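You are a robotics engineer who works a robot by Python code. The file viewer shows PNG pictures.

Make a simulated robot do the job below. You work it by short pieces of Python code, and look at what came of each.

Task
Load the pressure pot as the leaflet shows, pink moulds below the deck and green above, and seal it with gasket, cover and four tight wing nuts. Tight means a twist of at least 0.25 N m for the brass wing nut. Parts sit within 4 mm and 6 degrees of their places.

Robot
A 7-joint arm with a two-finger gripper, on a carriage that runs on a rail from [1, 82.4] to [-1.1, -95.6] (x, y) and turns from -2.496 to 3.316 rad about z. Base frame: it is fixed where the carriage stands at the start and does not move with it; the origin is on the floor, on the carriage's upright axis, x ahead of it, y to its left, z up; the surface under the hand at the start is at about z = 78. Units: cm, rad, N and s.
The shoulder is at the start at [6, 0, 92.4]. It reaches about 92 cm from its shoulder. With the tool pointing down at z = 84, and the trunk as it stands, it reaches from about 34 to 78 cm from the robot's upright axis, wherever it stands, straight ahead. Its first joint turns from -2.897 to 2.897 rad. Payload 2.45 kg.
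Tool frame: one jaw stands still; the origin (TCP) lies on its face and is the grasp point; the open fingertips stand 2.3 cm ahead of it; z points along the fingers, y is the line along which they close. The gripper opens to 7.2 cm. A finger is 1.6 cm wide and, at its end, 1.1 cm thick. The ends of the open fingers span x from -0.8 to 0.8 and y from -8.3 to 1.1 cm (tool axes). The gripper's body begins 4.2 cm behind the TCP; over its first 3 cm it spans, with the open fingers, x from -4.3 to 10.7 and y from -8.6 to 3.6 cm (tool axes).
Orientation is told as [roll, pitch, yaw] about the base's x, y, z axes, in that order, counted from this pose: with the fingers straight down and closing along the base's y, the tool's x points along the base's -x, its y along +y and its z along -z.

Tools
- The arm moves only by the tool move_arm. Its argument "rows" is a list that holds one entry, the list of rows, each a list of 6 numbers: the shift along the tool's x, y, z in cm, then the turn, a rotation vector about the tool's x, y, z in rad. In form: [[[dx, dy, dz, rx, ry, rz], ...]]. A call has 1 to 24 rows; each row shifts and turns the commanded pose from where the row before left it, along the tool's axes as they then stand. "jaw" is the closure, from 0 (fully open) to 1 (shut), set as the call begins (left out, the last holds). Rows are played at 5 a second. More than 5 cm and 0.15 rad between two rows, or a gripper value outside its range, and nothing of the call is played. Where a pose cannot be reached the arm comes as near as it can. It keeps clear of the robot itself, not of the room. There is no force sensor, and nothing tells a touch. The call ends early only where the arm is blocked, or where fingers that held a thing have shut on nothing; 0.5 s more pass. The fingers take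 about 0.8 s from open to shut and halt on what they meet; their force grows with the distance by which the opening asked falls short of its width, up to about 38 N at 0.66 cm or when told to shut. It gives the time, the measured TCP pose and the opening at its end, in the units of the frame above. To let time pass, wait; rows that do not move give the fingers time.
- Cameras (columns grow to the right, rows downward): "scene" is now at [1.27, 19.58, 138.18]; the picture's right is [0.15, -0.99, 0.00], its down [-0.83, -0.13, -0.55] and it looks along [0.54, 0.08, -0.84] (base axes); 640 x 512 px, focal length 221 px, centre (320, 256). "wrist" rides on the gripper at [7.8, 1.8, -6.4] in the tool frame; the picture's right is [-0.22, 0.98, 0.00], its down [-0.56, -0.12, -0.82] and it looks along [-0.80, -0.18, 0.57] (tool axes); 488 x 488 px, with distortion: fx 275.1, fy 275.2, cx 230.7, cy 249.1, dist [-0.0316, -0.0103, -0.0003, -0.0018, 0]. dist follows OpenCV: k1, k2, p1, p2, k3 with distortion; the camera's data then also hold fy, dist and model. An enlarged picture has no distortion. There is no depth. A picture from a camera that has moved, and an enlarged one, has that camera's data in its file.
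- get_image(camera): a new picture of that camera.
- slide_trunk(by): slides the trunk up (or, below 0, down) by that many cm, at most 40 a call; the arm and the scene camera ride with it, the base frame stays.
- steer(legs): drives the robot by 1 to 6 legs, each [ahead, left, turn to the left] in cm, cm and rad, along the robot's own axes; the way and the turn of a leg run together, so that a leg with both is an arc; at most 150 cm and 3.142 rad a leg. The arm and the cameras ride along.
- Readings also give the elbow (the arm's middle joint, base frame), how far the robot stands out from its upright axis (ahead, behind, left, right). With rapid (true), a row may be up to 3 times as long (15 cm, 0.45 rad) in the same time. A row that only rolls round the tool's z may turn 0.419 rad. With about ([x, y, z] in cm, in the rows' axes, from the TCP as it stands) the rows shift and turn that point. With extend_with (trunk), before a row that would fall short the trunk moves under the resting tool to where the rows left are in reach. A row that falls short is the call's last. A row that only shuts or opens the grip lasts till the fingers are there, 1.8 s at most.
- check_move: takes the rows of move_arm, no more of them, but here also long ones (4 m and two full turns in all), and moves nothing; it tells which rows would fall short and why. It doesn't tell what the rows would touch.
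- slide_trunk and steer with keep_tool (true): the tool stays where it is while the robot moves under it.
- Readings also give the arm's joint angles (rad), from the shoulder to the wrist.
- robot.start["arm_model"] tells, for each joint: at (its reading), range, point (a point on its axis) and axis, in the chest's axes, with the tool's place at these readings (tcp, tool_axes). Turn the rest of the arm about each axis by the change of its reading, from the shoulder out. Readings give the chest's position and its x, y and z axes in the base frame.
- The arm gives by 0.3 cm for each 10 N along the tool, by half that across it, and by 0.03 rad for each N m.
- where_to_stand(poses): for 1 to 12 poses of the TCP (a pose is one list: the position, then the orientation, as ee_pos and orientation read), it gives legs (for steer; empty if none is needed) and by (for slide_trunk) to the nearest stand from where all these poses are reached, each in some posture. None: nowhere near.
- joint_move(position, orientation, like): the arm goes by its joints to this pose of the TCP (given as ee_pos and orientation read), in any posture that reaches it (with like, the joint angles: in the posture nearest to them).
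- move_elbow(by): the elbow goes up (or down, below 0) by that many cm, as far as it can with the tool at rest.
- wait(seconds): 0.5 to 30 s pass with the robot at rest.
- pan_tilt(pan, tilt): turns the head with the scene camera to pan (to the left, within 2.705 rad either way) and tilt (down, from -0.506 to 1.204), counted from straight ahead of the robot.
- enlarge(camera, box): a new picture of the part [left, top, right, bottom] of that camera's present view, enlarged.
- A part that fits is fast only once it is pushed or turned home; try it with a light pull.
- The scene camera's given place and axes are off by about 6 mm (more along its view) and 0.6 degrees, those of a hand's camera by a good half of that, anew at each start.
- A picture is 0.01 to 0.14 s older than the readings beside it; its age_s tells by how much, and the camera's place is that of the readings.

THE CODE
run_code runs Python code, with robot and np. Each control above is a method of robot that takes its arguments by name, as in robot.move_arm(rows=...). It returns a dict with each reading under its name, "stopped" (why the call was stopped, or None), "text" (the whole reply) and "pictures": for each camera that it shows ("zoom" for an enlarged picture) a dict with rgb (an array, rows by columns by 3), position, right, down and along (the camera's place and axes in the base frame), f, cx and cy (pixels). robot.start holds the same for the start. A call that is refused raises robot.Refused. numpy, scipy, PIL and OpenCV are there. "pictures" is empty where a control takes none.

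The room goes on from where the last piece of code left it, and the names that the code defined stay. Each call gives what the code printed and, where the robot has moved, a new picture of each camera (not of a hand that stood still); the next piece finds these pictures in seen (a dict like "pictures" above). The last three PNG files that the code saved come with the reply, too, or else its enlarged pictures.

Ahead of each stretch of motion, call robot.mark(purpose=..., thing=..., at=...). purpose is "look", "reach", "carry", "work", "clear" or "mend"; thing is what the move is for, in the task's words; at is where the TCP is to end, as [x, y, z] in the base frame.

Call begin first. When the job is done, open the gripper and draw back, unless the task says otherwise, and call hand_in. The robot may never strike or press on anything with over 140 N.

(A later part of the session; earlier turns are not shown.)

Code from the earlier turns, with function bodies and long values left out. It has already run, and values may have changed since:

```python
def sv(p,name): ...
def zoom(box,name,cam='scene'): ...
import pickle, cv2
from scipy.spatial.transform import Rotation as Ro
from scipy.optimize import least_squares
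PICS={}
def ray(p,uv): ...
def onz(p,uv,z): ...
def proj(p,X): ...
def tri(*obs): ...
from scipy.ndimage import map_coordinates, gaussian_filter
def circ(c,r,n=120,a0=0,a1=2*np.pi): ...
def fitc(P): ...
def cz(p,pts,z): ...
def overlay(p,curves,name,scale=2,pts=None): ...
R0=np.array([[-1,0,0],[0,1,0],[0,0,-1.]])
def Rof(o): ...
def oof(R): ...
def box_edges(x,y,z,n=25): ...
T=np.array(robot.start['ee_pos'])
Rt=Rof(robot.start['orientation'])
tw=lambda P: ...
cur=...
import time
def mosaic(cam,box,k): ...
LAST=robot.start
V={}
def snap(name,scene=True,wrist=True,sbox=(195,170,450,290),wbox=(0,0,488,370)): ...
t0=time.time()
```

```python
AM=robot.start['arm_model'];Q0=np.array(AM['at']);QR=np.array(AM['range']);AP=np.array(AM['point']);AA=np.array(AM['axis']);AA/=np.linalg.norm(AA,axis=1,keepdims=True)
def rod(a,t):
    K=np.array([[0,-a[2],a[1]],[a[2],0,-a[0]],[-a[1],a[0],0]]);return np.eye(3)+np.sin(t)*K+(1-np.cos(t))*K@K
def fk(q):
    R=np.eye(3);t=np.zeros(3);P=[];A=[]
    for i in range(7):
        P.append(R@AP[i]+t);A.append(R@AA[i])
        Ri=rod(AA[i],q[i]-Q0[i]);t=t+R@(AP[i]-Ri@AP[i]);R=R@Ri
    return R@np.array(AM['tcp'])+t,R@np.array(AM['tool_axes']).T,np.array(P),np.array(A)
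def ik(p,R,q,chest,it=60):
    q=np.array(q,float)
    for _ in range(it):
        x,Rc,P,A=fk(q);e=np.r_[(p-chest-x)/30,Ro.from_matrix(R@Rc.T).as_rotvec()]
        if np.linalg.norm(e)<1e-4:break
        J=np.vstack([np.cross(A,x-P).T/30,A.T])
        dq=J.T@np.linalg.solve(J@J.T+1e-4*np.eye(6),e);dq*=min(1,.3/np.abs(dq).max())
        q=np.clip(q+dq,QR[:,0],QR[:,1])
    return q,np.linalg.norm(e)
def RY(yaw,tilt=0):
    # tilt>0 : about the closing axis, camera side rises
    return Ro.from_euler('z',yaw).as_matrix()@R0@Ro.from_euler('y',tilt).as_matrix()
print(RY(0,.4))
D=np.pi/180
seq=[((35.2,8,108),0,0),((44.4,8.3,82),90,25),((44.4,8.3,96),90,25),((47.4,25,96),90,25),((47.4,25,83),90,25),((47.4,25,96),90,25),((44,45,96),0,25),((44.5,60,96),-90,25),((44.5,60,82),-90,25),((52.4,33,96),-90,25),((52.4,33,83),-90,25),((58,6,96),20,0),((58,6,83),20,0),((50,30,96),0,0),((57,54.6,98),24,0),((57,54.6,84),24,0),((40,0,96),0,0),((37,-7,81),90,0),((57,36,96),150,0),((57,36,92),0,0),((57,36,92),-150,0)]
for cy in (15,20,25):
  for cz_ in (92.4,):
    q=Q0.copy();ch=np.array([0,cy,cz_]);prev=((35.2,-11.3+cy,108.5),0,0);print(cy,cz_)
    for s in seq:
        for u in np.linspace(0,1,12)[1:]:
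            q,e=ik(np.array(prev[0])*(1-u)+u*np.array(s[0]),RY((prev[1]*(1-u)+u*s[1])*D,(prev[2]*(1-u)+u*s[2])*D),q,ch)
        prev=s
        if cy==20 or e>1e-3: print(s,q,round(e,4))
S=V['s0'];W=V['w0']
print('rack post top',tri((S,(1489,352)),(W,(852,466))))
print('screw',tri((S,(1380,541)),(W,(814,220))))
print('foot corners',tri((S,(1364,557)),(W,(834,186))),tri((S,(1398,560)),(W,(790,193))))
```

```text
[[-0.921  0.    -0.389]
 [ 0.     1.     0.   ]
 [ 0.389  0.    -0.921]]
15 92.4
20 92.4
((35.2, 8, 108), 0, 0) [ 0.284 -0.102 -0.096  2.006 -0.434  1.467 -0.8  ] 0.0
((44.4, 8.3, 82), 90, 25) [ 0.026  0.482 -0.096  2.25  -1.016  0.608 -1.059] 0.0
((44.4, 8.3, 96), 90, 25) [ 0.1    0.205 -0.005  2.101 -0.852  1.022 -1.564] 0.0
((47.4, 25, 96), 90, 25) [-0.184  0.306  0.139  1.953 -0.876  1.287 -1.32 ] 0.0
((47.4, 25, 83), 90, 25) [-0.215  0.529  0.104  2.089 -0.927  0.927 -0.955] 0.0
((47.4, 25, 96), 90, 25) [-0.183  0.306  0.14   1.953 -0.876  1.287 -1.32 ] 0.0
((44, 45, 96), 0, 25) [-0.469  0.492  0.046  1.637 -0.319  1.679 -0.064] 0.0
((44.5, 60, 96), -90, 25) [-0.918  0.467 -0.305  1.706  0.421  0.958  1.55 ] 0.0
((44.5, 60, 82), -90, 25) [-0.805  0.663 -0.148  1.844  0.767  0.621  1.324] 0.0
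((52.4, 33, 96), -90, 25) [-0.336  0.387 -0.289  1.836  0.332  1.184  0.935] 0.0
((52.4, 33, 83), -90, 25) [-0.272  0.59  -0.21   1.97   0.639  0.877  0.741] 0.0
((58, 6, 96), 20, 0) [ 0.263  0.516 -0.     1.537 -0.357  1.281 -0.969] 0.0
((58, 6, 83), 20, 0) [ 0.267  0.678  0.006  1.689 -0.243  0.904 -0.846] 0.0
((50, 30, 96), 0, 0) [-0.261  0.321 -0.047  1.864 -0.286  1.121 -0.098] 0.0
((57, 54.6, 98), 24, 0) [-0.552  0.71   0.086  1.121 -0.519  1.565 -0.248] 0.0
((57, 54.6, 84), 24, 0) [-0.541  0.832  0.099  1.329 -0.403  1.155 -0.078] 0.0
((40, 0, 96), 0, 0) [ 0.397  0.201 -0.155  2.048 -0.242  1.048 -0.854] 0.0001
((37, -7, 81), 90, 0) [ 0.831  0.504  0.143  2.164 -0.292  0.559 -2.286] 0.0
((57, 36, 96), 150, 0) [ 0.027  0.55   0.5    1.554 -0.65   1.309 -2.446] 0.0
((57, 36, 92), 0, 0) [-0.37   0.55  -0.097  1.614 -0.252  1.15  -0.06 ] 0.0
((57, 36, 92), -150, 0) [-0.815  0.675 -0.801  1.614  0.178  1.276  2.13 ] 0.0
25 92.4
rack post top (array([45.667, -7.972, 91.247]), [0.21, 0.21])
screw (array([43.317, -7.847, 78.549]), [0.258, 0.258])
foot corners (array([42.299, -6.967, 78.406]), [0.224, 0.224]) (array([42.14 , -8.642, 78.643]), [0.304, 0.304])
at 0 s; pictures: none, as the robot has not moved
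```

```python
robot.mark(purpose='reach',thing='pink mould',at=[44.4,8.3,82.5])
LAST=robot.steer(legs=[[0.24,20,0]]);print(LAST['text'])
snap('1',sbox=(250,175,530,305))
sv(V['s1'],'a.png');sv(V['w1'],'b.png')
for k in('s1','w1'):print({q:v for q,v in V[k].items() if q!='rgb'})
```

```text
clock: 1.8
ee_pos: [35.44, 8.28, 108.53]
orientation: [0.0, 0.0, -0.004]
width: 7.21
joint angles: [0.276, -0.11, -0.084, 1.998, -0.442, 1.487, -0.787]
elbow: [5.51, 19.62, 133.3]
trunk travel left (down, up): [-40.7, 18.3]
robot x, y, heading: [0.45, 19.75, -0.005]
stands out: [41.7, 22.8, 83.7, 136.5]
chest position: [0.38, 19.67, 92.44]
chest axes: [[1.0, -0.0034, 0.0], [0.0034, 1.0, -0.0001], [0.0, 0.0001, 1.0]]
head pan, tilt: [0.154, 0.988]
{'f': 1326.0, 'cx': 419.5, 'cy': 485.5, 'cam': 'scene', 'position': array([  1.53,  39.35, 138.18]), 'right': array([ 0.15 , -0.989,  0.   ]), 'down': array([-0.826, -0.125, -0.55 ]), 'along': array([ 0.543,  0.082, -0.835]), 'st': {'ee_pos': [35.44, 8.28, 108.53], 'orientation': [0.0, 0.0, -0.004], 'width': 7.21, 'joint angles': [0.276, -0.11, -0.084, 1.998, -0.442, 1.487, -0.787], 'chest position': [0.38, 19.67, 92.44], 'robot x, y, heading': [0.45, 19.75, -0.005]}}
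{'f': 825.3000000000001, 'cx': 691.5999999999999, 'cy': 746.8, 'cam': 'wrist', 'position': array([ 27.42,  10.17, 114.77]), 'right': array([ 0.222,  0.975, -0.001]), 'down': array([ 0.559, -0.126,  0.819]), 'along': array([ 0.799, -0.183, -0.573]), 'st': {'ee_pos': [35.44, 8.28, 108.53], 'orientation': [0.0, 0.0, -0.004], 'width': 7.21, 'joint angles': [0.276, -0.11, -0.084, 1.998, -0.442, 1.487, -0.787], 'chest position': [0.38, 19.67, 92.44], 'robot x, y, heading': [0.45, 19.75, -0.005]}}
at 2 s; pictures: scene, wrist, a.png, b.png
```

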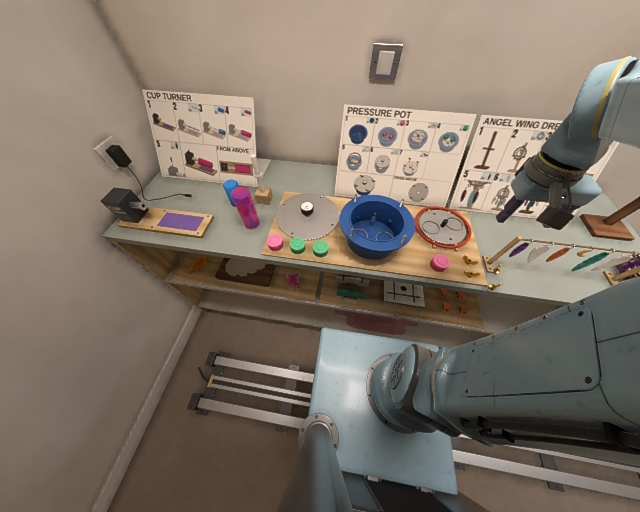

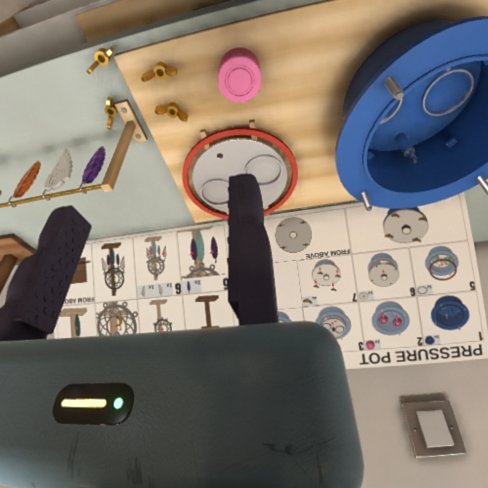

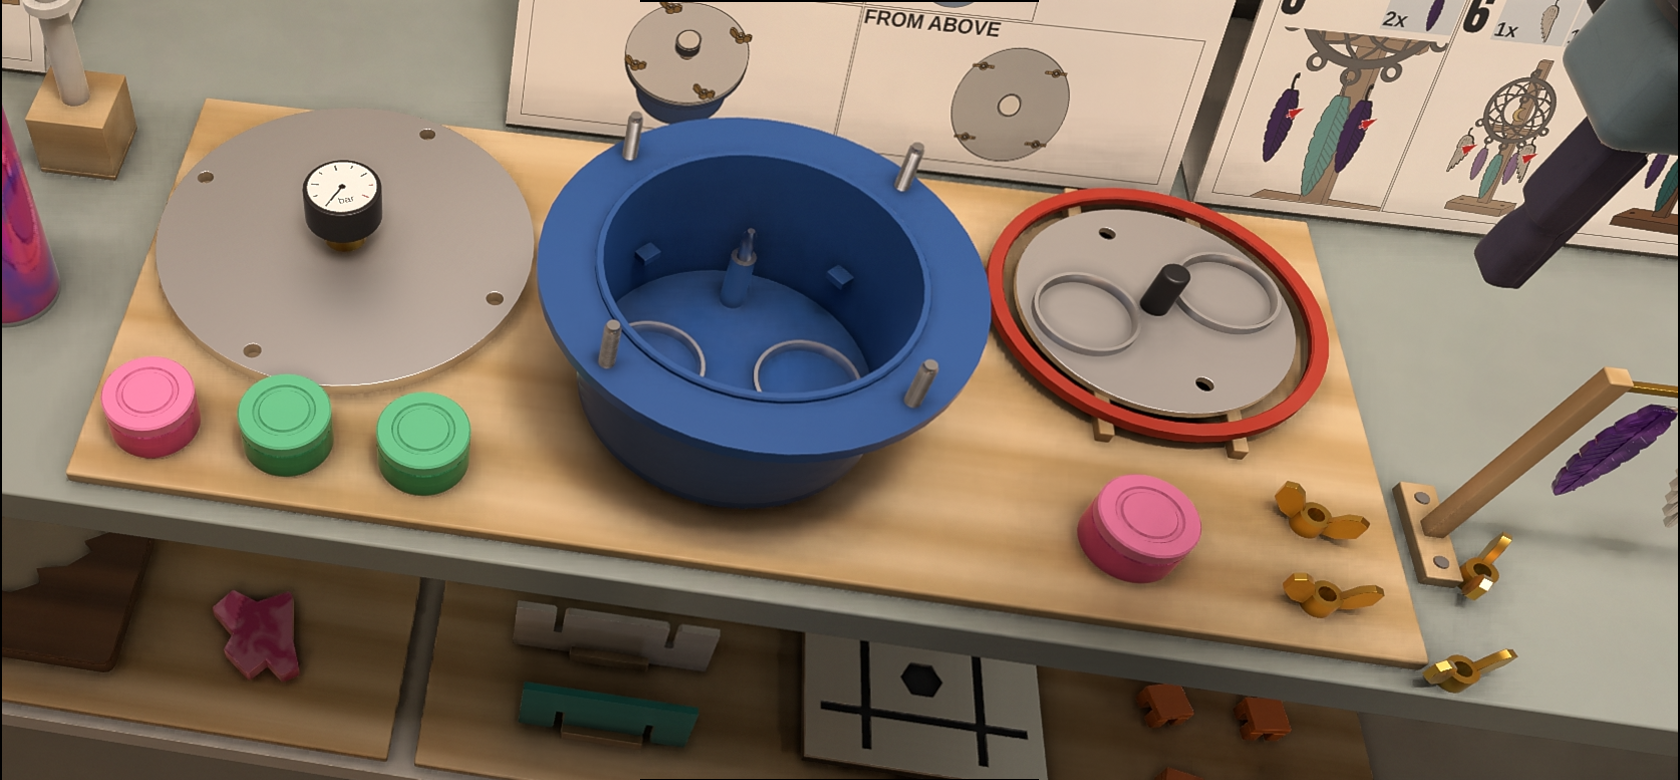

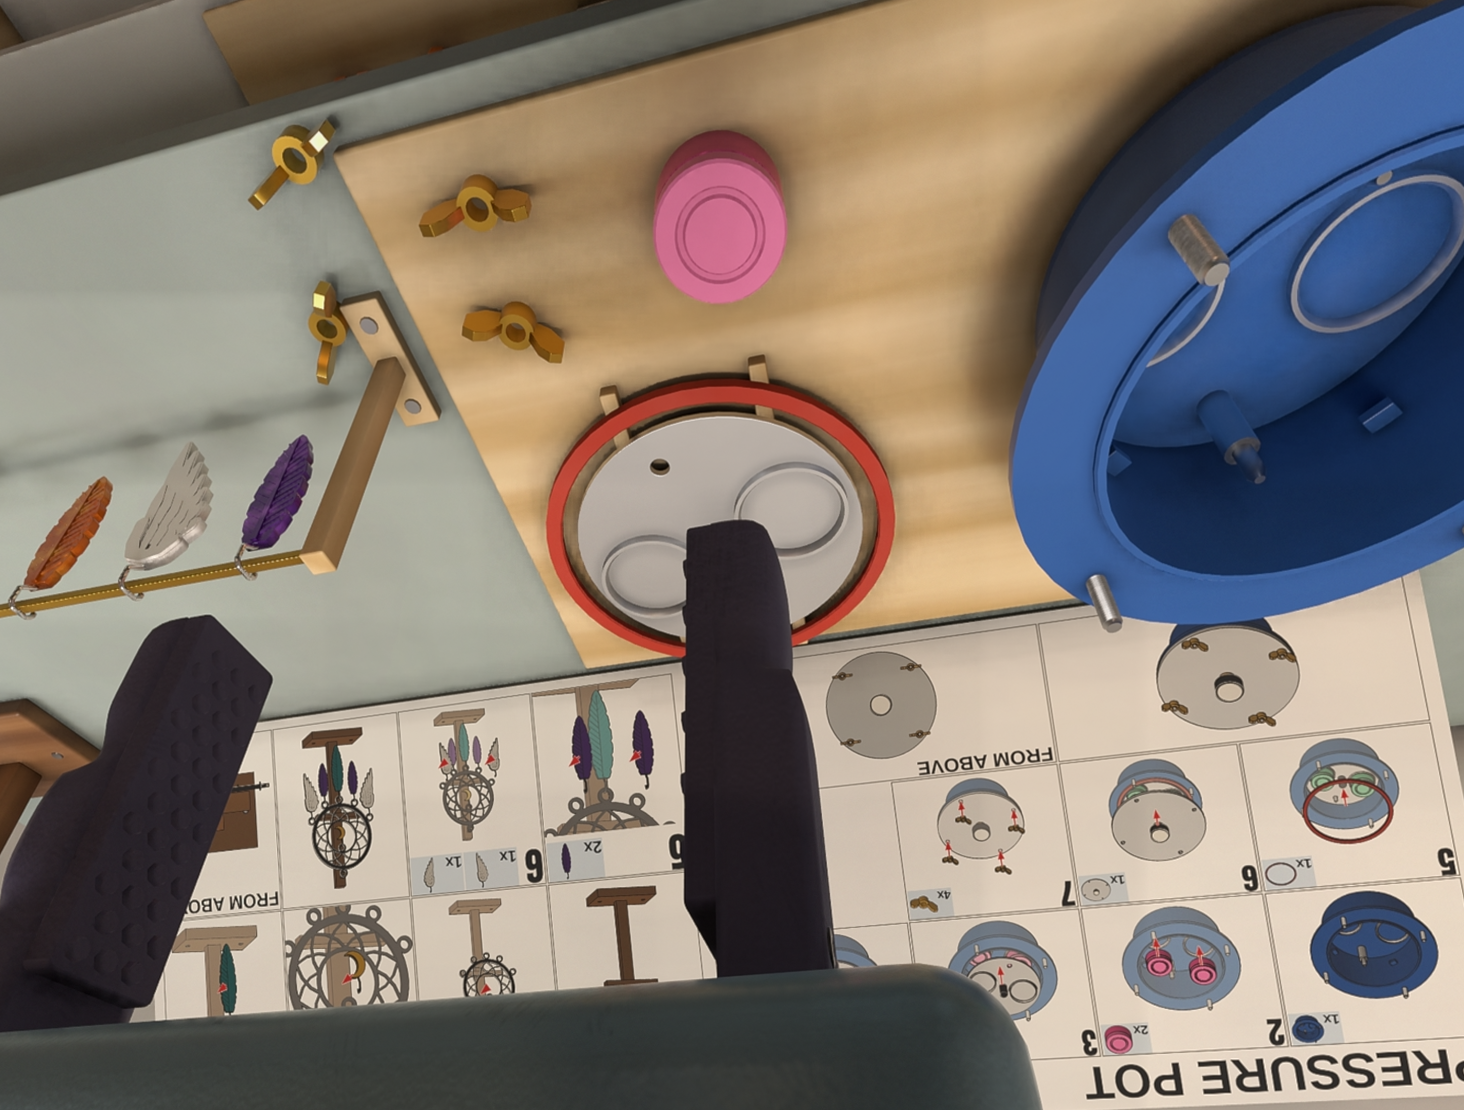

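```python
OBS={}
OBS['s0']=dict(sFL=(600,104),sFR=(867,135),sNL=(531,303),sNR=(831,341),h1=(238,170),h2=(462,129),h3=(253,335),gauge=(347,177),dF=(1108,226),dN=(1175,370),scrN=(1380,541),na=(1257,571),nb=(1260,494),nc=(1380,643),nd=(1417,550),leafA=(1024,101),p1=(1086,489),bNR=(1348,633),bFR=(1311,216),bFL=(256,96),bNL=(59,455),pinF=(729,218),p2=(134,373),g2=(266,391),g1=(397,409),rack=(1489,352),dH=(1151,261))
OBS['s1']=dict(sFL=(635,117),sFR=(917,148),sNL=(613,326),sNR=(930,366),h1=(205,177),h2=(427,133),h3=(252,350),h4=(494,298),gauge=(342,187),dF=(1107,233),dN=(1205,384),scrN=(1441,562),scrF=(1422,497),na=(1327,594),nb=(1315,514),nc=(1464,670),nd=(1482,573),leafA=(1009,104),p1=(1147,510),bNR=(1427,659),bFR=(1306,224),bFL=(206,99),bNL=(68,472),pinF=(751,231),p2=(149,391),g2=(285,409),g1=(423,428),rack=(1616,377),dH=(1177,272))
OBS['w0']=dict(dF=(1121,554),dN=(1077,389),scrN=(814,220),na=(1013,71),nb=(991,226),nc=(818,13),nd=(770,223),leafA=(1212,662),p1=(1303,97),bNR=(858,9),bFR=(882,625),rack=(852,466),dH=(1117,513))
OBS['w1']=dict(sFR=(1114,625),sNR=(1217,274),dN=(659,467),scrN=(369,325),scrF=(413,406),na=(476,209),nb=(516,330),nc=(294,159),nd=(326,328),leafA=(881,704),p1=(720,236),bNR=(335,153),bFR=(586,669),rack=(318,562),pinF=(1260,479),pinN=(1384,177))
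# nominal hand-eye from given data
def camR(p):
    U,_,Vt=np.linalg.svd(np.c_[p['right'],p['down'],p['along']]);return U@Vt
for k in V: V[k]['pos0']=V[k]['position'].copy();V[k]['R0']=camR(V[k])
for k in('w0','w1'):
    st=V[k]['st'];Rt=Rof(st['orientation']);print(Rt.T@(V[k]['pos0']-st['ee_pos']),Rt.T@V[k]['R0'])
    x,Rf,_,_=fk(st['joint angles']);print(x,oof(Rf))
names=sorted({n for o in OBS.values() for n in o})
for n in names:
    o=[(V[k],OBS[k][n]) for k in OBS if n in OBS[k]]
    os_=[(V[k],OBS[k][n]) for k in OBS if n in OBS[k] and k[0]=='s'];ow=[(V[k],OBS[k][n]) for k in OBS if n in OBS[k] and k[0]=='w']
    print(n,tri(*os_) if len(os_)>1 else '',tri(*ow) if len(ow)>1 else '')
```

```text
[ 7.934  1.868 -6.352] [[-0.221 -0.558 -0.8  ]
 [ 0.975 -0.128 -0.18 ]
 [-0.002 -0.82   0.573]]
[ 35.239 -11.352  16.12 ] [-0.001 -0.    -0.   ]
[ 8.027  1.858 -6.24 ] [[-0.218 -0.56  -0.799]
 [ 0.976 -0.124 -0.18 ]
 [ 0.001 -0.819  0.573]]
[ 35.239 -11.352  16.12 ] [-0.001 -0.    -0.   ]
bFL (array([68.385, 63.817, 78.793]), [0.005, 0.005]) 
bFR (array([67.362, -5.82 , 78.954]), [0.063, 0.063]) (array([67.092, -6.162, 78.877]), [0.04, 0.04])
bNL (array([38.361, 64.263, 78.356]), [0.079, 0.079]) 
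bNR (array([37.456, -5.449, 78.873]), [0.001, 0.001]) (array([36.851, -5.857, 78.491]), [0.048, 0.048])
dF (array([63.573,  6.966, 79.945]), [0.014, 0.014]) 
dH (array([57.872,  5.181, 82.976]), [0.005, 0.005]) 
dN (array([52.503,  3.174, 80.059]), [0.001, 0.001]) (array([51.947,  2.895, 80.128]), [0.067, 0.067])
g1 (array([42.282, 45.341, 81.137]), [0.0, 0.0]) 
g2 (array([42.414, 52.835, 81.116]), [0.01, 0.01]) 
gauge (array([56.666, 52.234, 83.75 ]), [0.008, 0.008]) 
h1 (array([60.535, 61.869, 79.512]), [0.007, 0.007]) 
h2 (array([66.353, 48.698, 79.675]), [0.018, 0.018]) 
h3 (array([47.302, 55.89 , 79.64 ]), [0.015, 0.015]) 
h4  
leafA (array([71.61 , 12.807, 82.188]), [0.02, 0.02]) (array([70.76 , 12.674, 82.37 ]), [0.102, 0.102])
na (array([39.969, -0.822, 79.677]), [0.017, 0.017]) (array([39.253, -0.975, 80.053]), [0.024, 0.024])
nb (array([44.791, -1.208, 79.759]), [0.007, 0.007]) (array([44.066, -1.355, 79.982]), [0.095, 0.095])
nc (array([36.927, -6.851, 79.178]), [0.007, 0.007]) (array([36.528, -7.22 , 79.041]), [0.035, 0.035])
nd (array([42.922, -9.4  , 79.04 ]), [0.038, 0.038]) (array([42.498, -9.704, 79.113]), [0.043, 0.043])
p1 (array([42.551,  8.281, 81.364]), [0.011, 0.011]) (array([41.499,  7.999, 81.772]), [0.015, 0.015])
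p2 (array([42.17 , 60.181, 81.579]), [0.006, 0.006]) 
pinF (array([55.276, 29.128, 85.186]), [0.03, 0.03]) 
pinN  
rack (array([45.539, -7.759, 91.636]), [0.028, 0.028]) (array([44.996, -8.056, 91.684]), [0.063, 0.063])
sFL (array([56.895, 36.335, 90.851]), [0.045, 0.045]) 
sFR (array([56.574, 21.914, 90.95 ]), [0.017, 0.017]) 
sNL (array([42.319, 36.479, 91.   ]), [0.01, 0.01]) 
sNR (array([42.208, 22.083, 90.916]), [0.024, 0.024]) 
scrF  
scrN (array([43.391, -7.645, 78.833]), [0.001, 0.001]) (array([42.938, -7.976, 78.757]), [0.034, 0.034])
at 2 s; pictures: none, as the robot has not moved
```

```python
src=r'''
from scipy.sparse import lil_matrix
HE_t=np.array([7.85,1.82,-6.38])
_U,_,_Vt=np.linalg.svd(np.array([[-.2195,-.559,-.7995],[.9755,-.126,-.18],[0,-.8195,.573]]));HE_R=_U@_Vt
def rv(v):
    t=np.linalg.norm(v); return np.eye(3) if t<1e-12 else rod(v/t,t)
def rvec(R): return Ro.from_matrix(R).as_rotvec()
def setpose(p,pos,R): p['position']=pos;p['right'],p['down'],p['along']=R[:,0].copy(),R[:,1].copy(),R[:,2].copy()
def gimg(p):
    if 'g' not in p: p['g']=gaussian_filter(p['rgb'].astype(np.float32),(0.8,0.8,0))
    return p['g']
def samp(p,U):
    g=gimg(p);sh=U.shape[:-1];U=U.reshape(-1,2)
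    return np.stack([map_coordinates(g[...,c],[U[:,1],U[:,0]],order=1,mode='nearest') for c in range(3)],-1).reshape(*sh,3)
def edges_on(p,u,nrm,w=2.5,shift=0,thr=5):
    H,W=p['rgb'].shape[:2]
    if shift:
        best=(-1,None)
        for dx in np.arange(-shift,shift+.1,1.):
            for dy in np.arange(-shift,shift+.1,1.):
                v=u+[dx,dy];s=np.sqrt(np.linalg.norm(samp(p,v+nrm)-samp(p,v-nrm),axis=-1)).sum()
                if s>best[0]:best=(s,(dx,dy))
        u=u+best[1]
    ts=np.arange(-w-.5,w+.51,.25);U=u[:,None]+ts[None,:,None]*nrm[:,None]
    G=np.linalg.norm(samp(p,U+.6*nrm[:,None])-samp(p,U-.6*nrm[:,None]),axis=-1)/1.2
    loc=np.zeros_like(G,bool);loc[:,1:-1]=(G[:,1:-1]>=G[:,:-2])&(G[:,1:-1]>=G[:,2:])
    Sx=G*loc*np.exp(-.5*(ts/w)**2);j=np.clip(Sx.argmax(1),1,len(ts)-2);i=np.arange(len(u))
    a,b,c=G[i,j-1],G[i,j],G[i,j+1];t=ts[j]+.25*np.clip(.5*(a-c)/np.minimum(a-2*b+c,-1e-6),-1,1)
    E=u+t[:,None]*nrm
    ok=(Sx.max(1)>0)&(b>thr)&(E[:,0]>5)&(E[:,1]>5)&(E[:,0]<W-6)&(E[:,1]<H-6)
    return E,ok,t
def cres(p,E,c):
    d=ray(p,E);t=(c[2]-p['position'][2])/d[:,2];X=p['position']+d*t[:,None]
    v=X[:,:2]-c[:2];n=v/np.linalg.norm(v,axis=1,keepdims=True)
    Y=np.c_[c[:2]+n*c[3],np.full(len(n),c[2])];u=np.atleast_2d(proj(p,Y));tg=np.atleast_2d(proj(p,Y+.01*np.c_[-n[:,1],n[:,0],0*n[:,0]]))-u
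    tg/=np.linalg.norm(tg,axis=1,keepdims=True);e=E-u
    return e[:,0]*tg[:,1]-e[:,1]*tg[:,0]
def findc(p,c,shift=0,w=2.5,arc=None,thr=5,fixr=False,mask=None):
    c=np.array(c,float);a0,a1=0,2*np.pi
    if arc:
        az=np.arctan2(*(c[:2]-p['position'][:2])[::-1]);a0,a1=az+arc[0]*D,az+arc[1]*D
    if ((c[:3]-p['position'])@p['along'])<3: return None
    n=int(np.clip(c[3]*p['f']/np.linalg.norm(c[:3]-p['position'])*(a1-a0)/3,20,120))
    u=proj(p,circ(c,c[3],n,a0,a1));tg=proj(p,circ(c,c[3],n,a0+.01,a1+.01))-u;tg/=np.linalg.norm(tg,axis=1,keepdims=True);nr=np.c_[tg[:,1],-tg[:,0]]
    H,W=p['rgb'].shape[:2];m=(u[:,0]>6)&(u[:,1]>6)&(u[:,0]<W-7)&(u[:,1]<H-7)
    if 'occ' in p:
        m[m]=~p['occ'][u[m,1].astype(int),u[m,0].astype(int)]
    if mask is not None: m&=mask(circ(c,c[3],n,a0,a1))
    if m.sum()<8:return None
    E,ok,_=edges_on(p,u[m],nr[m],w,shift,thr);E=E[ok]
    if len(E)<8:return None
    f=lambda x:np.r_[cres(p,E,np.array([x[0],x[1],c[2],x[2]])),(x[2]-c[3])/(.002 if fixr else .1),(x[:2]-c[:2])/1.]
    s=least_squares(f,c[[0,1,3]],loss='cauchy',f_scale=.4);r=f(s.x)[:-3];inl=abs(r)<.8
    return dict(E=E[inl],c=np.array([s.x[0],s.x[1],c[2],s.x[2]]),frac=inl.sum()/m.sum(),cov=inl.sum()/n)
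def toolpose(st): return np.array(st['ee_pos'],float),Rof(st['orientation'])
PT={};CI={};CE={};HEc=np.zeros(6);SCc=np.zeros(6);DV={}
def viewpose(k,he,sc,dv):
    p=V[k]
    if p['cam']=='wrist':
        T,R=p['tool'];T=T+dv[:3];R=rv(dv[3:])@R
        return T+R@(HE_t+he[:3]),R@rv(he[3:])@HE_R
    return p['pos0']+sc[:3]+dv[:3],rv(sc[3:]+dv[3:])@p['R0']
def prep(k):
    p=V[k]
    if 'pos0' not in p: p['pos0']=p['position'].copy();p['R0']=camR(p)
    if p['cam']=='wrist' and 'tool' not in p:
        T,R=toolpose(p['st']);R2=p['R0']@HE_R.T;R=rv(.5*rvec(R2@R.T))@R
        p['tool']=((T+p['pos0']-R@HE_t)/2,R)
    DV.setdefault(k,np.zeros(6));setpose(p,*viewpose(k,HEc,SCc,DV[k]))
EXTRA=[]
def BA(verbose=True,sp=.05,sr=.0012):
    global HEc,SCc,COV
    ks=[k for k in V if k in OBS or any(kk==k for kk,_ in CE)]
    for k in ks:prep(k)
    pn=[n for n in sorted({n for k in ks for n in OBS.get(k,{})}) if sum(n in OBS.get(k,{}) for k in ks)>1]
    for n in pn:
        if n not in PT:PT[n]=tri(*[(V[k],OBS[k][n]) for k in ks if n in OBS.get(k,{})])[0]
    cn=sorted({n for _,n in CE})
    x0=np.r_[HEc,SCc,np.concatenate([DV[k] for k in ks]),np.concatenate([PT[n] for n in pn]),np.concatenate([CI[n] for n in cn]+[[]])]
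    iv={k:12+6*i for i,k in enumerate(ks)};o=12+6*len(ks);ip={n:o+3*i for i,n in enumerate(pn)};o+=3*len(pn);ic={n:o+4*i for i,n in enumerate(cn)}
    def f(x,sp_=False):
        Rr=[];Dp=[];Lb=[]
        def add(r,dep,l=None):Rr.append(np.ravel(r));Dp.append(dep);Lb.append(l)
        add(x[:6]/([.25]*3+[.004]*3),list(range(6)));add(x[6:12]/([.5]*3+[.007]*3),list(range(6,12)))
        for k in ks:
            i=iv[k];dv=x[i:i+6];add(dv/([sp]*3+[sr]*3),list(range(i,i+6)))
            p={q:V[k][q] for q in('f','cx','cy')};setpose(p,*viewpose(k,x[:6],x[6:12],dv));dep=list(range(0,6) if V[k]['cam']=='wrist' else range(6,12))+list(range(i,i+6))
            for n,uv in OBS.get(k,{}).items():
                if n in ip:add((proj(p,x[ip[n]:ip[n]+3])-uv)/(.5 if n[0]=='_' else 1.5),dep+list(range(ip[n],ip[n]+3)),(k,n))
            for (kk,n),E in CE.items():
                if kk==k:add(cres(p,E,x[ic[n]:ic[n]+4])/(.5*np.sqrt(max(len(E)/10,1))),dep+list(range(ic[n],ic[n]+4)),(k,n))
        for n in cn:add((x[ic[n]:ic[n]+4]-CI[n])/2.,list(range(ic[n],ic[n]+4)))
        for a,b,idx,sg in EXTRA:
            if a in ic and b in ic:add([(x[ic[a]+j]-x[ic[b]+j])/sg for j in idx],list(range(ic[a],ic[a]+4))+list(range(ic[b],ic[b]+4)))
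        return (Rr,Dp,Lb) if sp_ else np.concatenate(Rr)
    Rr,Dp,Lb=f(x0,True);Sp=lil_matrix((sum(map(len,Rr)),len(x0)),dtype=int);o=0
    for r,d in zip(Rr,Dp):Sp[o:o+len(r),d]=1;o+=len(r)
    from scipy.optimize._numdiff import approx_derivative,group_columns
    Sp=Sp.tocsr();gr=group_columns(Sp);x=x0.copy()
    for it in range(6):
        r=f(x);J=approx_derivative(f,x,method='2-point',abs_step=1e-6,f0=r,sparsity=(Sp,gr));w=1/np.sqrt(1+(r/1.5)**2)
        Jw=J.multiply(w[:,None]).tocsr();Hh=(Jw.T@Jw).toarray();x=x-np.linalg.solve(Hh+1e-6*np.eye(len(x)),Jw.T@(w*r))
    sd=np.sqrt(np.diag(np.linalg.inv(Hh+1e-6*np.eye(len(x)))))
    HEc=x[:6].copy();SCc=x[6:12].copy()
    for k in ks:DV[k]=x[iv[k]:iv[k]+6].copy()
    for k in V:
        if not V[k].get('free'):prep(k)
    for n in pn:PT[n]=x[ip[n]:ip[n]+3].copy()
    for n in cn:CI[n]=x[ic[n]:ic[n]+4].copy()
    Rr,Dp,Lb=f(x,True)
    print('HE',HEc[:3],HEc[3:]*1e3,'sd',sd[:3],sd[3:6]*1e3);print('SC',SCc[:3],SCc[3:]*1e3)
    print('bad',[(l,round(float(np.sqrt((r**2).sum())),1)) for r,l in zip(Rr,Lb) if l and (r**2).sum()>12])
    if verbose:
        for k in ks:print(k,DV[k][:3],DV[k][3:]*1e3)
        for n in pn:
            if n[0]!='_' and verbose>1:print(n,PT[n],sd[ip[n]:ip[n]+3])
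        for n in cn:print(n,CI[n],sd[ic[n]:ic[n]+4],sum(nn==n for _,nn in CE))
'''
exec(src);BA(2)
```

```text
HE [-0.087  0.055  0.014] [0.947 0.218 1.401] sd [0.237 0.233 0.228] [3.107 3.51  2.793]
SC [-0.45  -0.234  0.057] [-1.753  0.535  1.163]
bad []
s0 [ 0.001  0.001 -0.   ] [-0.01  -0.145 -0.223]
w0 [-0.002  0.001 -0.008] [ 0.154  0.104 -0.477]
s1 [-0.005 -0.003  0.001] [-0.04   0.161  0.259]
w1 [0.005 0.001 0.008] [-0.25  -0.073  0.324]
bFL [67.98  63.614 78.647] [0.703 0.453 0.662]
bFR [67.24  -6.23  78.819] [0.382 0.302 0.367]
bNL [37.876 63.996 78.275] [0.447 0.413 0.598]
bNR [36.947 -5.798 78.838] [0.283 0.275 0.313]
dF [63.089  6.718 80.042] [0.342 0.287 0.335]
dH [57.622  4.802 82.79 ] [0.319 0.278 0.313]
dN [52.141  2.854 80.054] [0.305 0.276 0.31 ]
g1 [41.821 45.067 81.089] [0.409 0.313 0.49 ]
g2 [41.951 52.571 81.046] [0.43  0.343 0.521]
gauge [56.231 51.996 83.666] [0.525 0.352 0.529]
h1 [60.104 61.647 79.389] [0.611 0.423 0.622]
h2 [65.948 48.465 79.572] [0.622 0.354 0.587]
h3 [46.843 55.635 79.554] [0.476 0.366 0.56 ]
leafA [70.978 12.606 82.349] [0.369 0.292 0.345]
na [39.415 -1.008 79.969] [0.282 0.267 0.291]
nb [44.234 -1.409 79.981] [0.29  0.27  0.299]
nc [36.648 -7.264 79.064] [0.282 0.269 0.299]
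nd [42.637 -9.769 79.042] [0.293 0.276 0.314]
p1 [41.753  8.038 81.643] [0.283 0.266 0.289]
p2 [41.705 59.93  81.488] [0.449 0.383 0.551]
pinF [54.865 28.862 85.141] [0.328 0.285 0.324]
rack [45.153 -8.081 91.679] [0.276 0.259 0.275]
sFL [56.475 36.091 90.809] [0.456 0.292 0.418]
sFR [56.161 21.654 90.942] [0.33  0.271 0.311]
sNL [41.868 36.213 90.983] [0.363 0.282 0.382]
sNR [41.779 21.821 90.964] [0.28  0.261 0.285]
scrF [46.952 -7.931 79.017] [0.385 0.379 0.494]
scrN [43.058 -8.018 78.792] [0.293 0.275 0.311]
at 2 s; pictures: none, as the robot has not moved
```

```python
CI.update({k:np.array(v,float) for k,v in dict(
 flange=[49.07,28.94,88.2,11.3],lipin=[49.07,28.94,88.5,8.0],lipout=[49.07,28.94,88.5,8.33],
 rLo=[49.15,33.3,79.8,3.0],rLi=[49.15,33.3,79.8,2.78],rRo=[49.05,24.6,79.8,3.0],rRi=[49.05,24.6,79.8,2.78],floor=[49.07,28.94,79.4,8.0],
 deck=[57.62,4.79,80.05,7.7],gasko=[57.62,4.79,80.3,9.3],gaski=[57.62,4.79,80.3,8.45],
 dhF=[63.09,6.72,80.05,.45],dhN=[52.14,2.85,80.05,.45],
 p1t=[41.75,8.04,81.6,2.48],p2t=[41.6,59.9,81.6,2.48],g2t=[41.55,52.4,81.6,2.48],g1t=[41.45,44.9,81.6,2.48],
 cover=[56.4,52.05,79.55,11.3],ch1=[60.0,61.55,79.55,.5],ch2=[65.95,48.47,79.55,.5],ch3=[46.84,55.63,79.55,.5],ch4=[52.8,42.5,79.55,.5],dial=[56.23,52.0,83.67,2.0]).items()})
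def occmask(p,width=None):
    # fingers and body in a wrist view
    T,R=p['tool'];w=p['st']['width'] if width is None else width;m=np.zeros(p['rgb'].shape[:2],np.uint8)
    for b in (((-.9,.95),(-.1,1.35),(0,2.4)),((-.9,1.05),(-.1,1.6),(-4.5,.3)),((-.9,.95),(-w-1.3,-w+.1),(0,2.4)),((-.9,1.05),(-w-1.7,-w+.1),(-4.5,.3)),((-2.1,2.1),(-8.6,3.6),(-7,-4.1))):
        u=proj(p,box_edges(*b,n=2)@R.T+T);cv2.fillConvexPoly(m,cv2.convexHull(u.astype(np.int32)),1)
    p['occ']=m>0
for k in('w0','w1'):occmask(V[k])
def show(k,names,name,box=None,scale=1,extra=[]):
    p=V[k]
    if box:
        p=dict(p);p['rgb']=p['rgb'][box[1]:box[3],box[0]:box[2]];p['cx']-=box[0];p['cy']-=box[1]
    overlay(p,[circ(CI[n],CI[n][3],int(12+CI[n][3]*10)) for n in names]+list(extra),name,scale)
show('s1',list(CI),'a.png',(80,80,1400,620));show('w1',list(CI)[:14],'b.png',(500,0,1464,680),1.5)
```

```text
at 2 s; pictures: a.png, b.png
```

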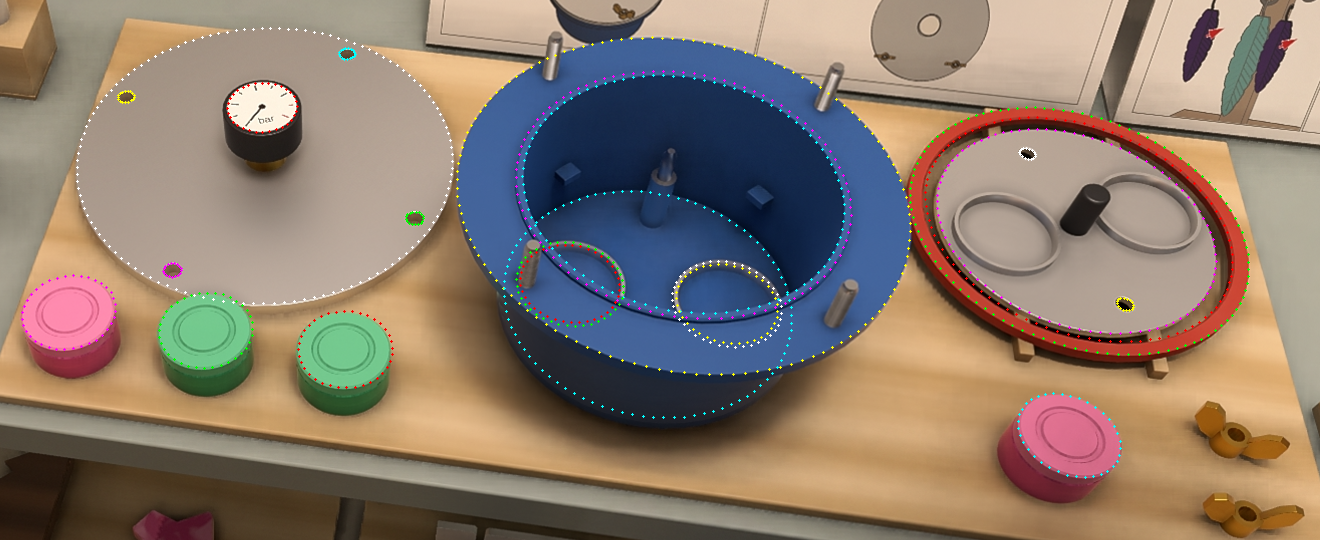

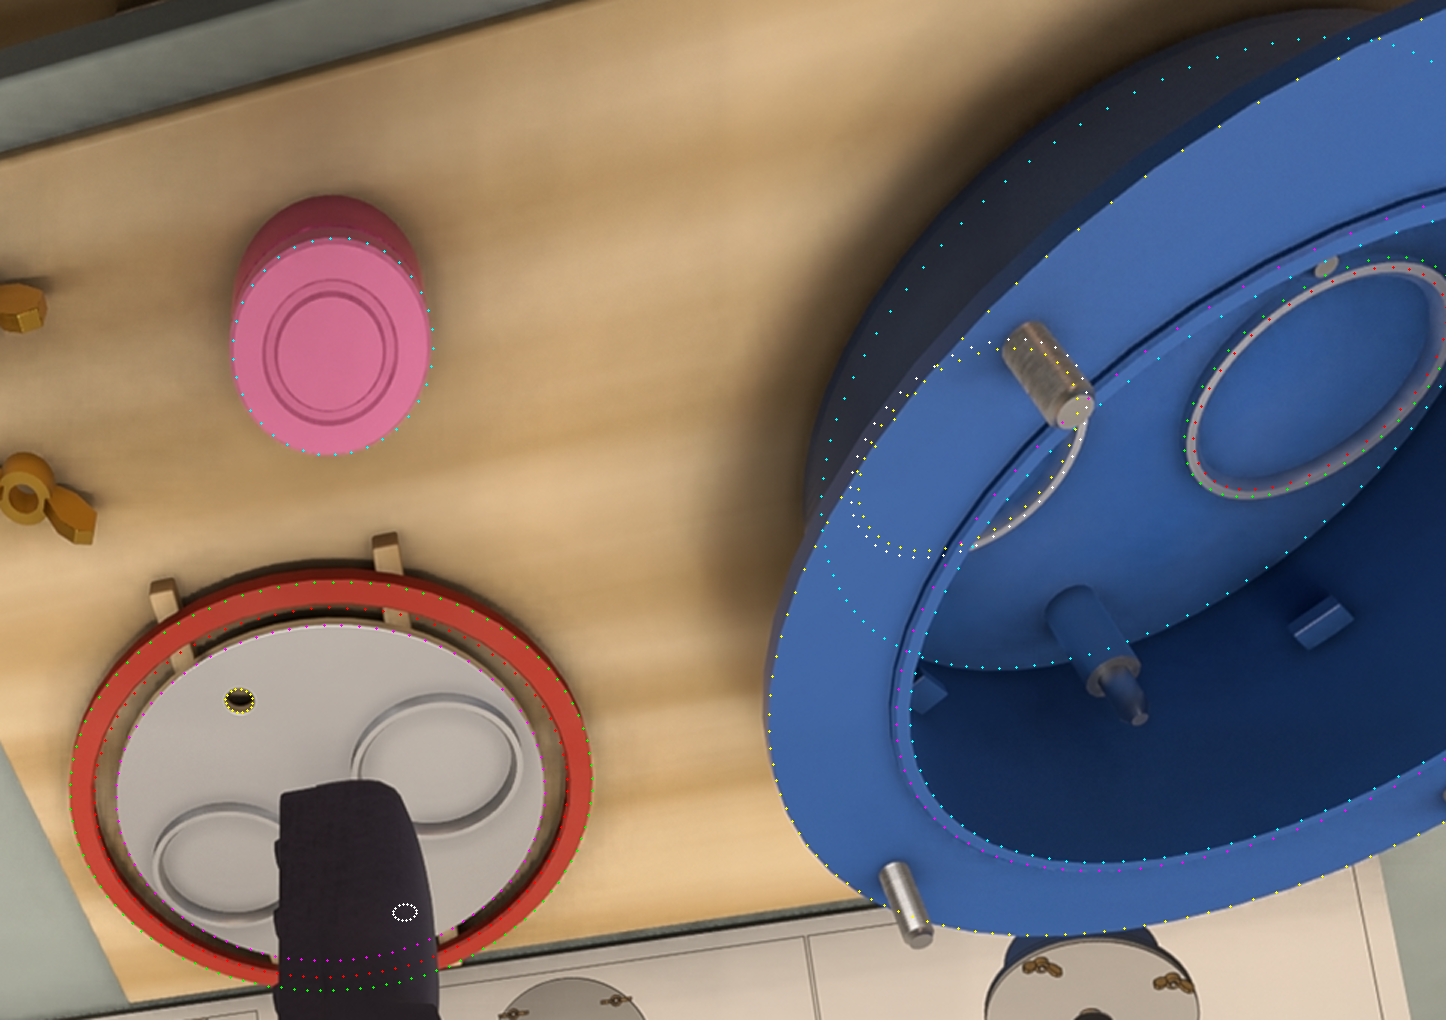

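```python
INSIDE={'rLo','rLi','rRo','rRi','floor'}
def inpot_mask(p):
    def m(X):
        c=CI['lipin'];t=(c[2]-X[:,2])/(p['position'][2]-X[:,2]);Y=X+(p['position']-X)*t[:,None]
        return np.hypot(Y[:,0]-c[0],Y[:,1]-c[1])<c[3]-.15
    return m
def behindpot_mask(p):
    def m(X):
        c=CI['flange'];ok=np.ones(len(X),bool)
        for z,r in ((c[2],c[3]+.2),(c[2]-.5,c[3]+.2),(86,8.6),(84,8.6),(82,8.6)):
            t=(z-X[:,2])/(p['position'][2]-X[:,2]);Y=X+(p['position']-X)*t[:,None]
            ok&=~((np.hypot(Y[:,0]-c[0],Y[:,1]-c[1])<r)&(t>0)&(t<1))
        return ok
    return m
def measure(k,names,w=2.5,shift=0,minfrac=.45,pr=True):
    out=[]
    for n in names:
        p=V[k];mk=inpot_mask(p) if n in INSIDE else (behindpot_mask(p) if CI[n][2]<87 else None)
        r=findc(p,CI[n],shift=shift if CI[n][3]>1 else max(shift,2),w=w,mask=mk,thr=4)
        if r and r['frac']>minfrac and len(r['E'])>=10: CE[(k,n)]=r['E'];out.append(f"{n}:{r['frac']:.2f}")
        else: CE.pop((k,n),None)
    if pr:print(k,' '.join(out))
CI['lipout'][3]=8.3;CI['lipin'][3]=7.97
for n in('rLo','rLi','rRo','rRi'):CI[n][0]=49.05;CI[n][2]=79.85
CI['rRo'][1]=CI['rRi'][1]=24.55
EXTRA[:]=[('flange','lipin',[0,1],.005),('flange','lipout',[0,1],.005),('flange','floor',[0,1],.005),('lipin','floor',[3],.005),('lipin','lipout',[2],.005),('rLo','rRo',[2,3],.005),('gasko','gaski',[0,1,2],.005),('deck','dhF',[2],.01),('deck','dhN',[2],.01),('p1t','p2t',[2,3],.005),('p1t','g1t',[2,3],.005),('p1t','g2t',[2,3],.005)]+[('cover','ch%d'%i,[2],.01) for i in(1,2,3,4)]+[('cover','dial',[0,1],.01)]
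STAT=[n for n in CI if n not in('rLi','rRi')]
for it in range(2):
    for k in('s0','s1','w0','w1'):measure(k,STAT,pr=it==1)
    BA(it==1)
```

```text
HE [-0.087  0.069  0.014] [1.327 1.22  1.436] sd [0.208 0.206 0.2  ] [1.056 1.086 2.203]
SC [-0.401 -0.336  0.094] [-0.012  1.594  1.02 ]
bad [(('s1', 'rLo'), 12.3)]
s0 flange:0.94 lipin:1.00 lipout:0.68 rLo:1.00 rRo:1.00 floor:0.93 deck:0.98 gasko:0.96 gaski:0.94 dhF:1.00 dhN:1.00 p1t:0.86 p2t:0.84 g2t:0.98 g1t:0.99 cover:0.81 ch1:1.00 ch2:1.00 ch3:1.00 dial:1.00
s1 flange:0.93 lipin:1.00 lipout:0.53 rLo:1.00 rRo:1.00 floor:0.93 deck:0.95 gasko:0.94 gaski:0.92 dhF:1.00 dhN:1.00 p1t:0.87 p2t:0.85 g2t:0.97 g1t:0.99 cover:0.86 ch1:0.90 ch2:1.00 ch3:1.00 ch4:1.00 dial:1.00
w0 deck:0.97 gasko:0.98 gaski:0.97 dhF:1.00 dhN:1.00 p1t:0.93
w1 flange:0.97 lipin:0.99 lipout:0.88 rLo:1.00 rRo:1.00 floor:0.89 deck:0.98 gasko:0.97 gaski:0.91 dhN:1.00 p1t:0.87
HE [-0.083  0.074  0.021] [1.382 1.264 1.508] sd [0.208 0.207 0.201] [1.064 1.082 2.203]
SC [-0.398 -0.336  0.09 ] [-0.017  1.719  0.983]
bad []
s0 [-0.001  0.007 -0.005] [-0.126 -0.022 -0.042]
w0 [ 0.002 -0.006 -0.025] [-0.464  0.013 -0.312]
s1 [-0.002 -0.01   0.006] [0.126 0.071 0.071]
w1 [0.001 0.009 0.024] [0.315 0.104 0.161]
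ch1 [59.962 61.571 79.526  0.487] [0.255 0.259 0.227 0.009] 2
ch2 [65.904 48.437 79.526  0.482] [0.252 0.243 0.227 0.009] 2
ch3 [46.826 55.63  79.526  0.498] [0.236 0.243 0.227 0.008] 2
ch4 [52.772 42.502 79.526  0.496] [0.233 0.228 0.227 0.011] 1
cover [56.36  52.027 79.526 11.398] [0.242 0.242 0.227 0.035] 2
deck [57.61   4.795 79.949  7.7  ] [0.224 0.215 0.221 0.022] 4
dhF [63.084  6.718 79.949  0.468] [0.231 0.218 0.222 0.007] 3
dhN [52.128  2.874 79.954  0.474] [0.219 0.213 0.221 0.005] 4
dial [56.359 52.029 83.593  2.017] [0.242 0.242 0.222 0.01 ] 2
flange [48.998 28.909 88.25  11.288] [0.217 0.215 0.212 0.032] 3
floor [48.998 28.909 79.565  7.982] [0.217 0.215 0.22  0.023] 3
g1t [41.46  44.993 81.479  2.495] [0.222 0.226 0.218 0.008] 2
g2t [41.541 52.496 81.479  2.493] [0.228 0.235 0.218 0.008] 2
gaski [57.61   4.795 80.061  8.488] [0.225 0.215 0.222 0.025] 4
gasko [57.61   4.795 80.152  9.343] [0.225 0.215 0.221 0.027] 4
lipin [48.999 28.909 88.553  7.982] [0.217 0.215 0.211 0.023] 3
lipout [48.997 28.91  88.552  8.288] [0.217 0.215 0.211 0.023] 3
p1t [41.728  7.98  81.479  2.495] [0.211 0.208 0.218 0.007] 4
p2t [41.631 59.995 81.479  2.493] [0.235 0.246 0.218 0.008] 2
rLo [49.047 33.214 80.048  2.959] [0.22  0.218 0.22  0.01 ] 3
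rRo [48.952 24.608 80.048  2.959] [0.217 0.213 0.22  0.011] 3
at 2 s; pictures: none, as the robot has not moved
```

```python
def scal(p,k='s1'):
    p=dict(p);setpose(p,V[k]['position'],np.c_[V[k]['right'],V[k]['down'],V[k]['along']]);return p
G=scal(zoom([485,130,615,234],'c.png'))
T,Rt=V['w1']['tool'];tw=lambda P:np.array(P)@Rt.T+T
cam=box_edges((-1.4,1.4),(-1.4,1.4),(-2.2,0))@HE_R.T+HE_t
print(cam.min(0),cam.max(0))
cur=[tw(box_edges((-.8,.8),(0,1.1),(-4.2,2.3))),tw(box_edges((-.8,.8),(-8.3,-7.2),(-4.2,2.3))),tw(box_edges((-2,2),(-7.6,3.2),(-7.2,-4.2),50)),tw(cam),tw(circ([0,0,-8],4.0))]
overlay(G,cur,'a.png',2)
Wf=robot.get_image(camera='wrist')['pictures']['wrist'];Wf=scal(Wf,'w1')
overlay(Wf,cur[:3],'b.png',2)
import os;os.remove('c.png')
```

```text
[ 6.76   0.278 -8.788] [10.699  3.758 -5.233]
at 2 s; pictures: a.png, b.png
```

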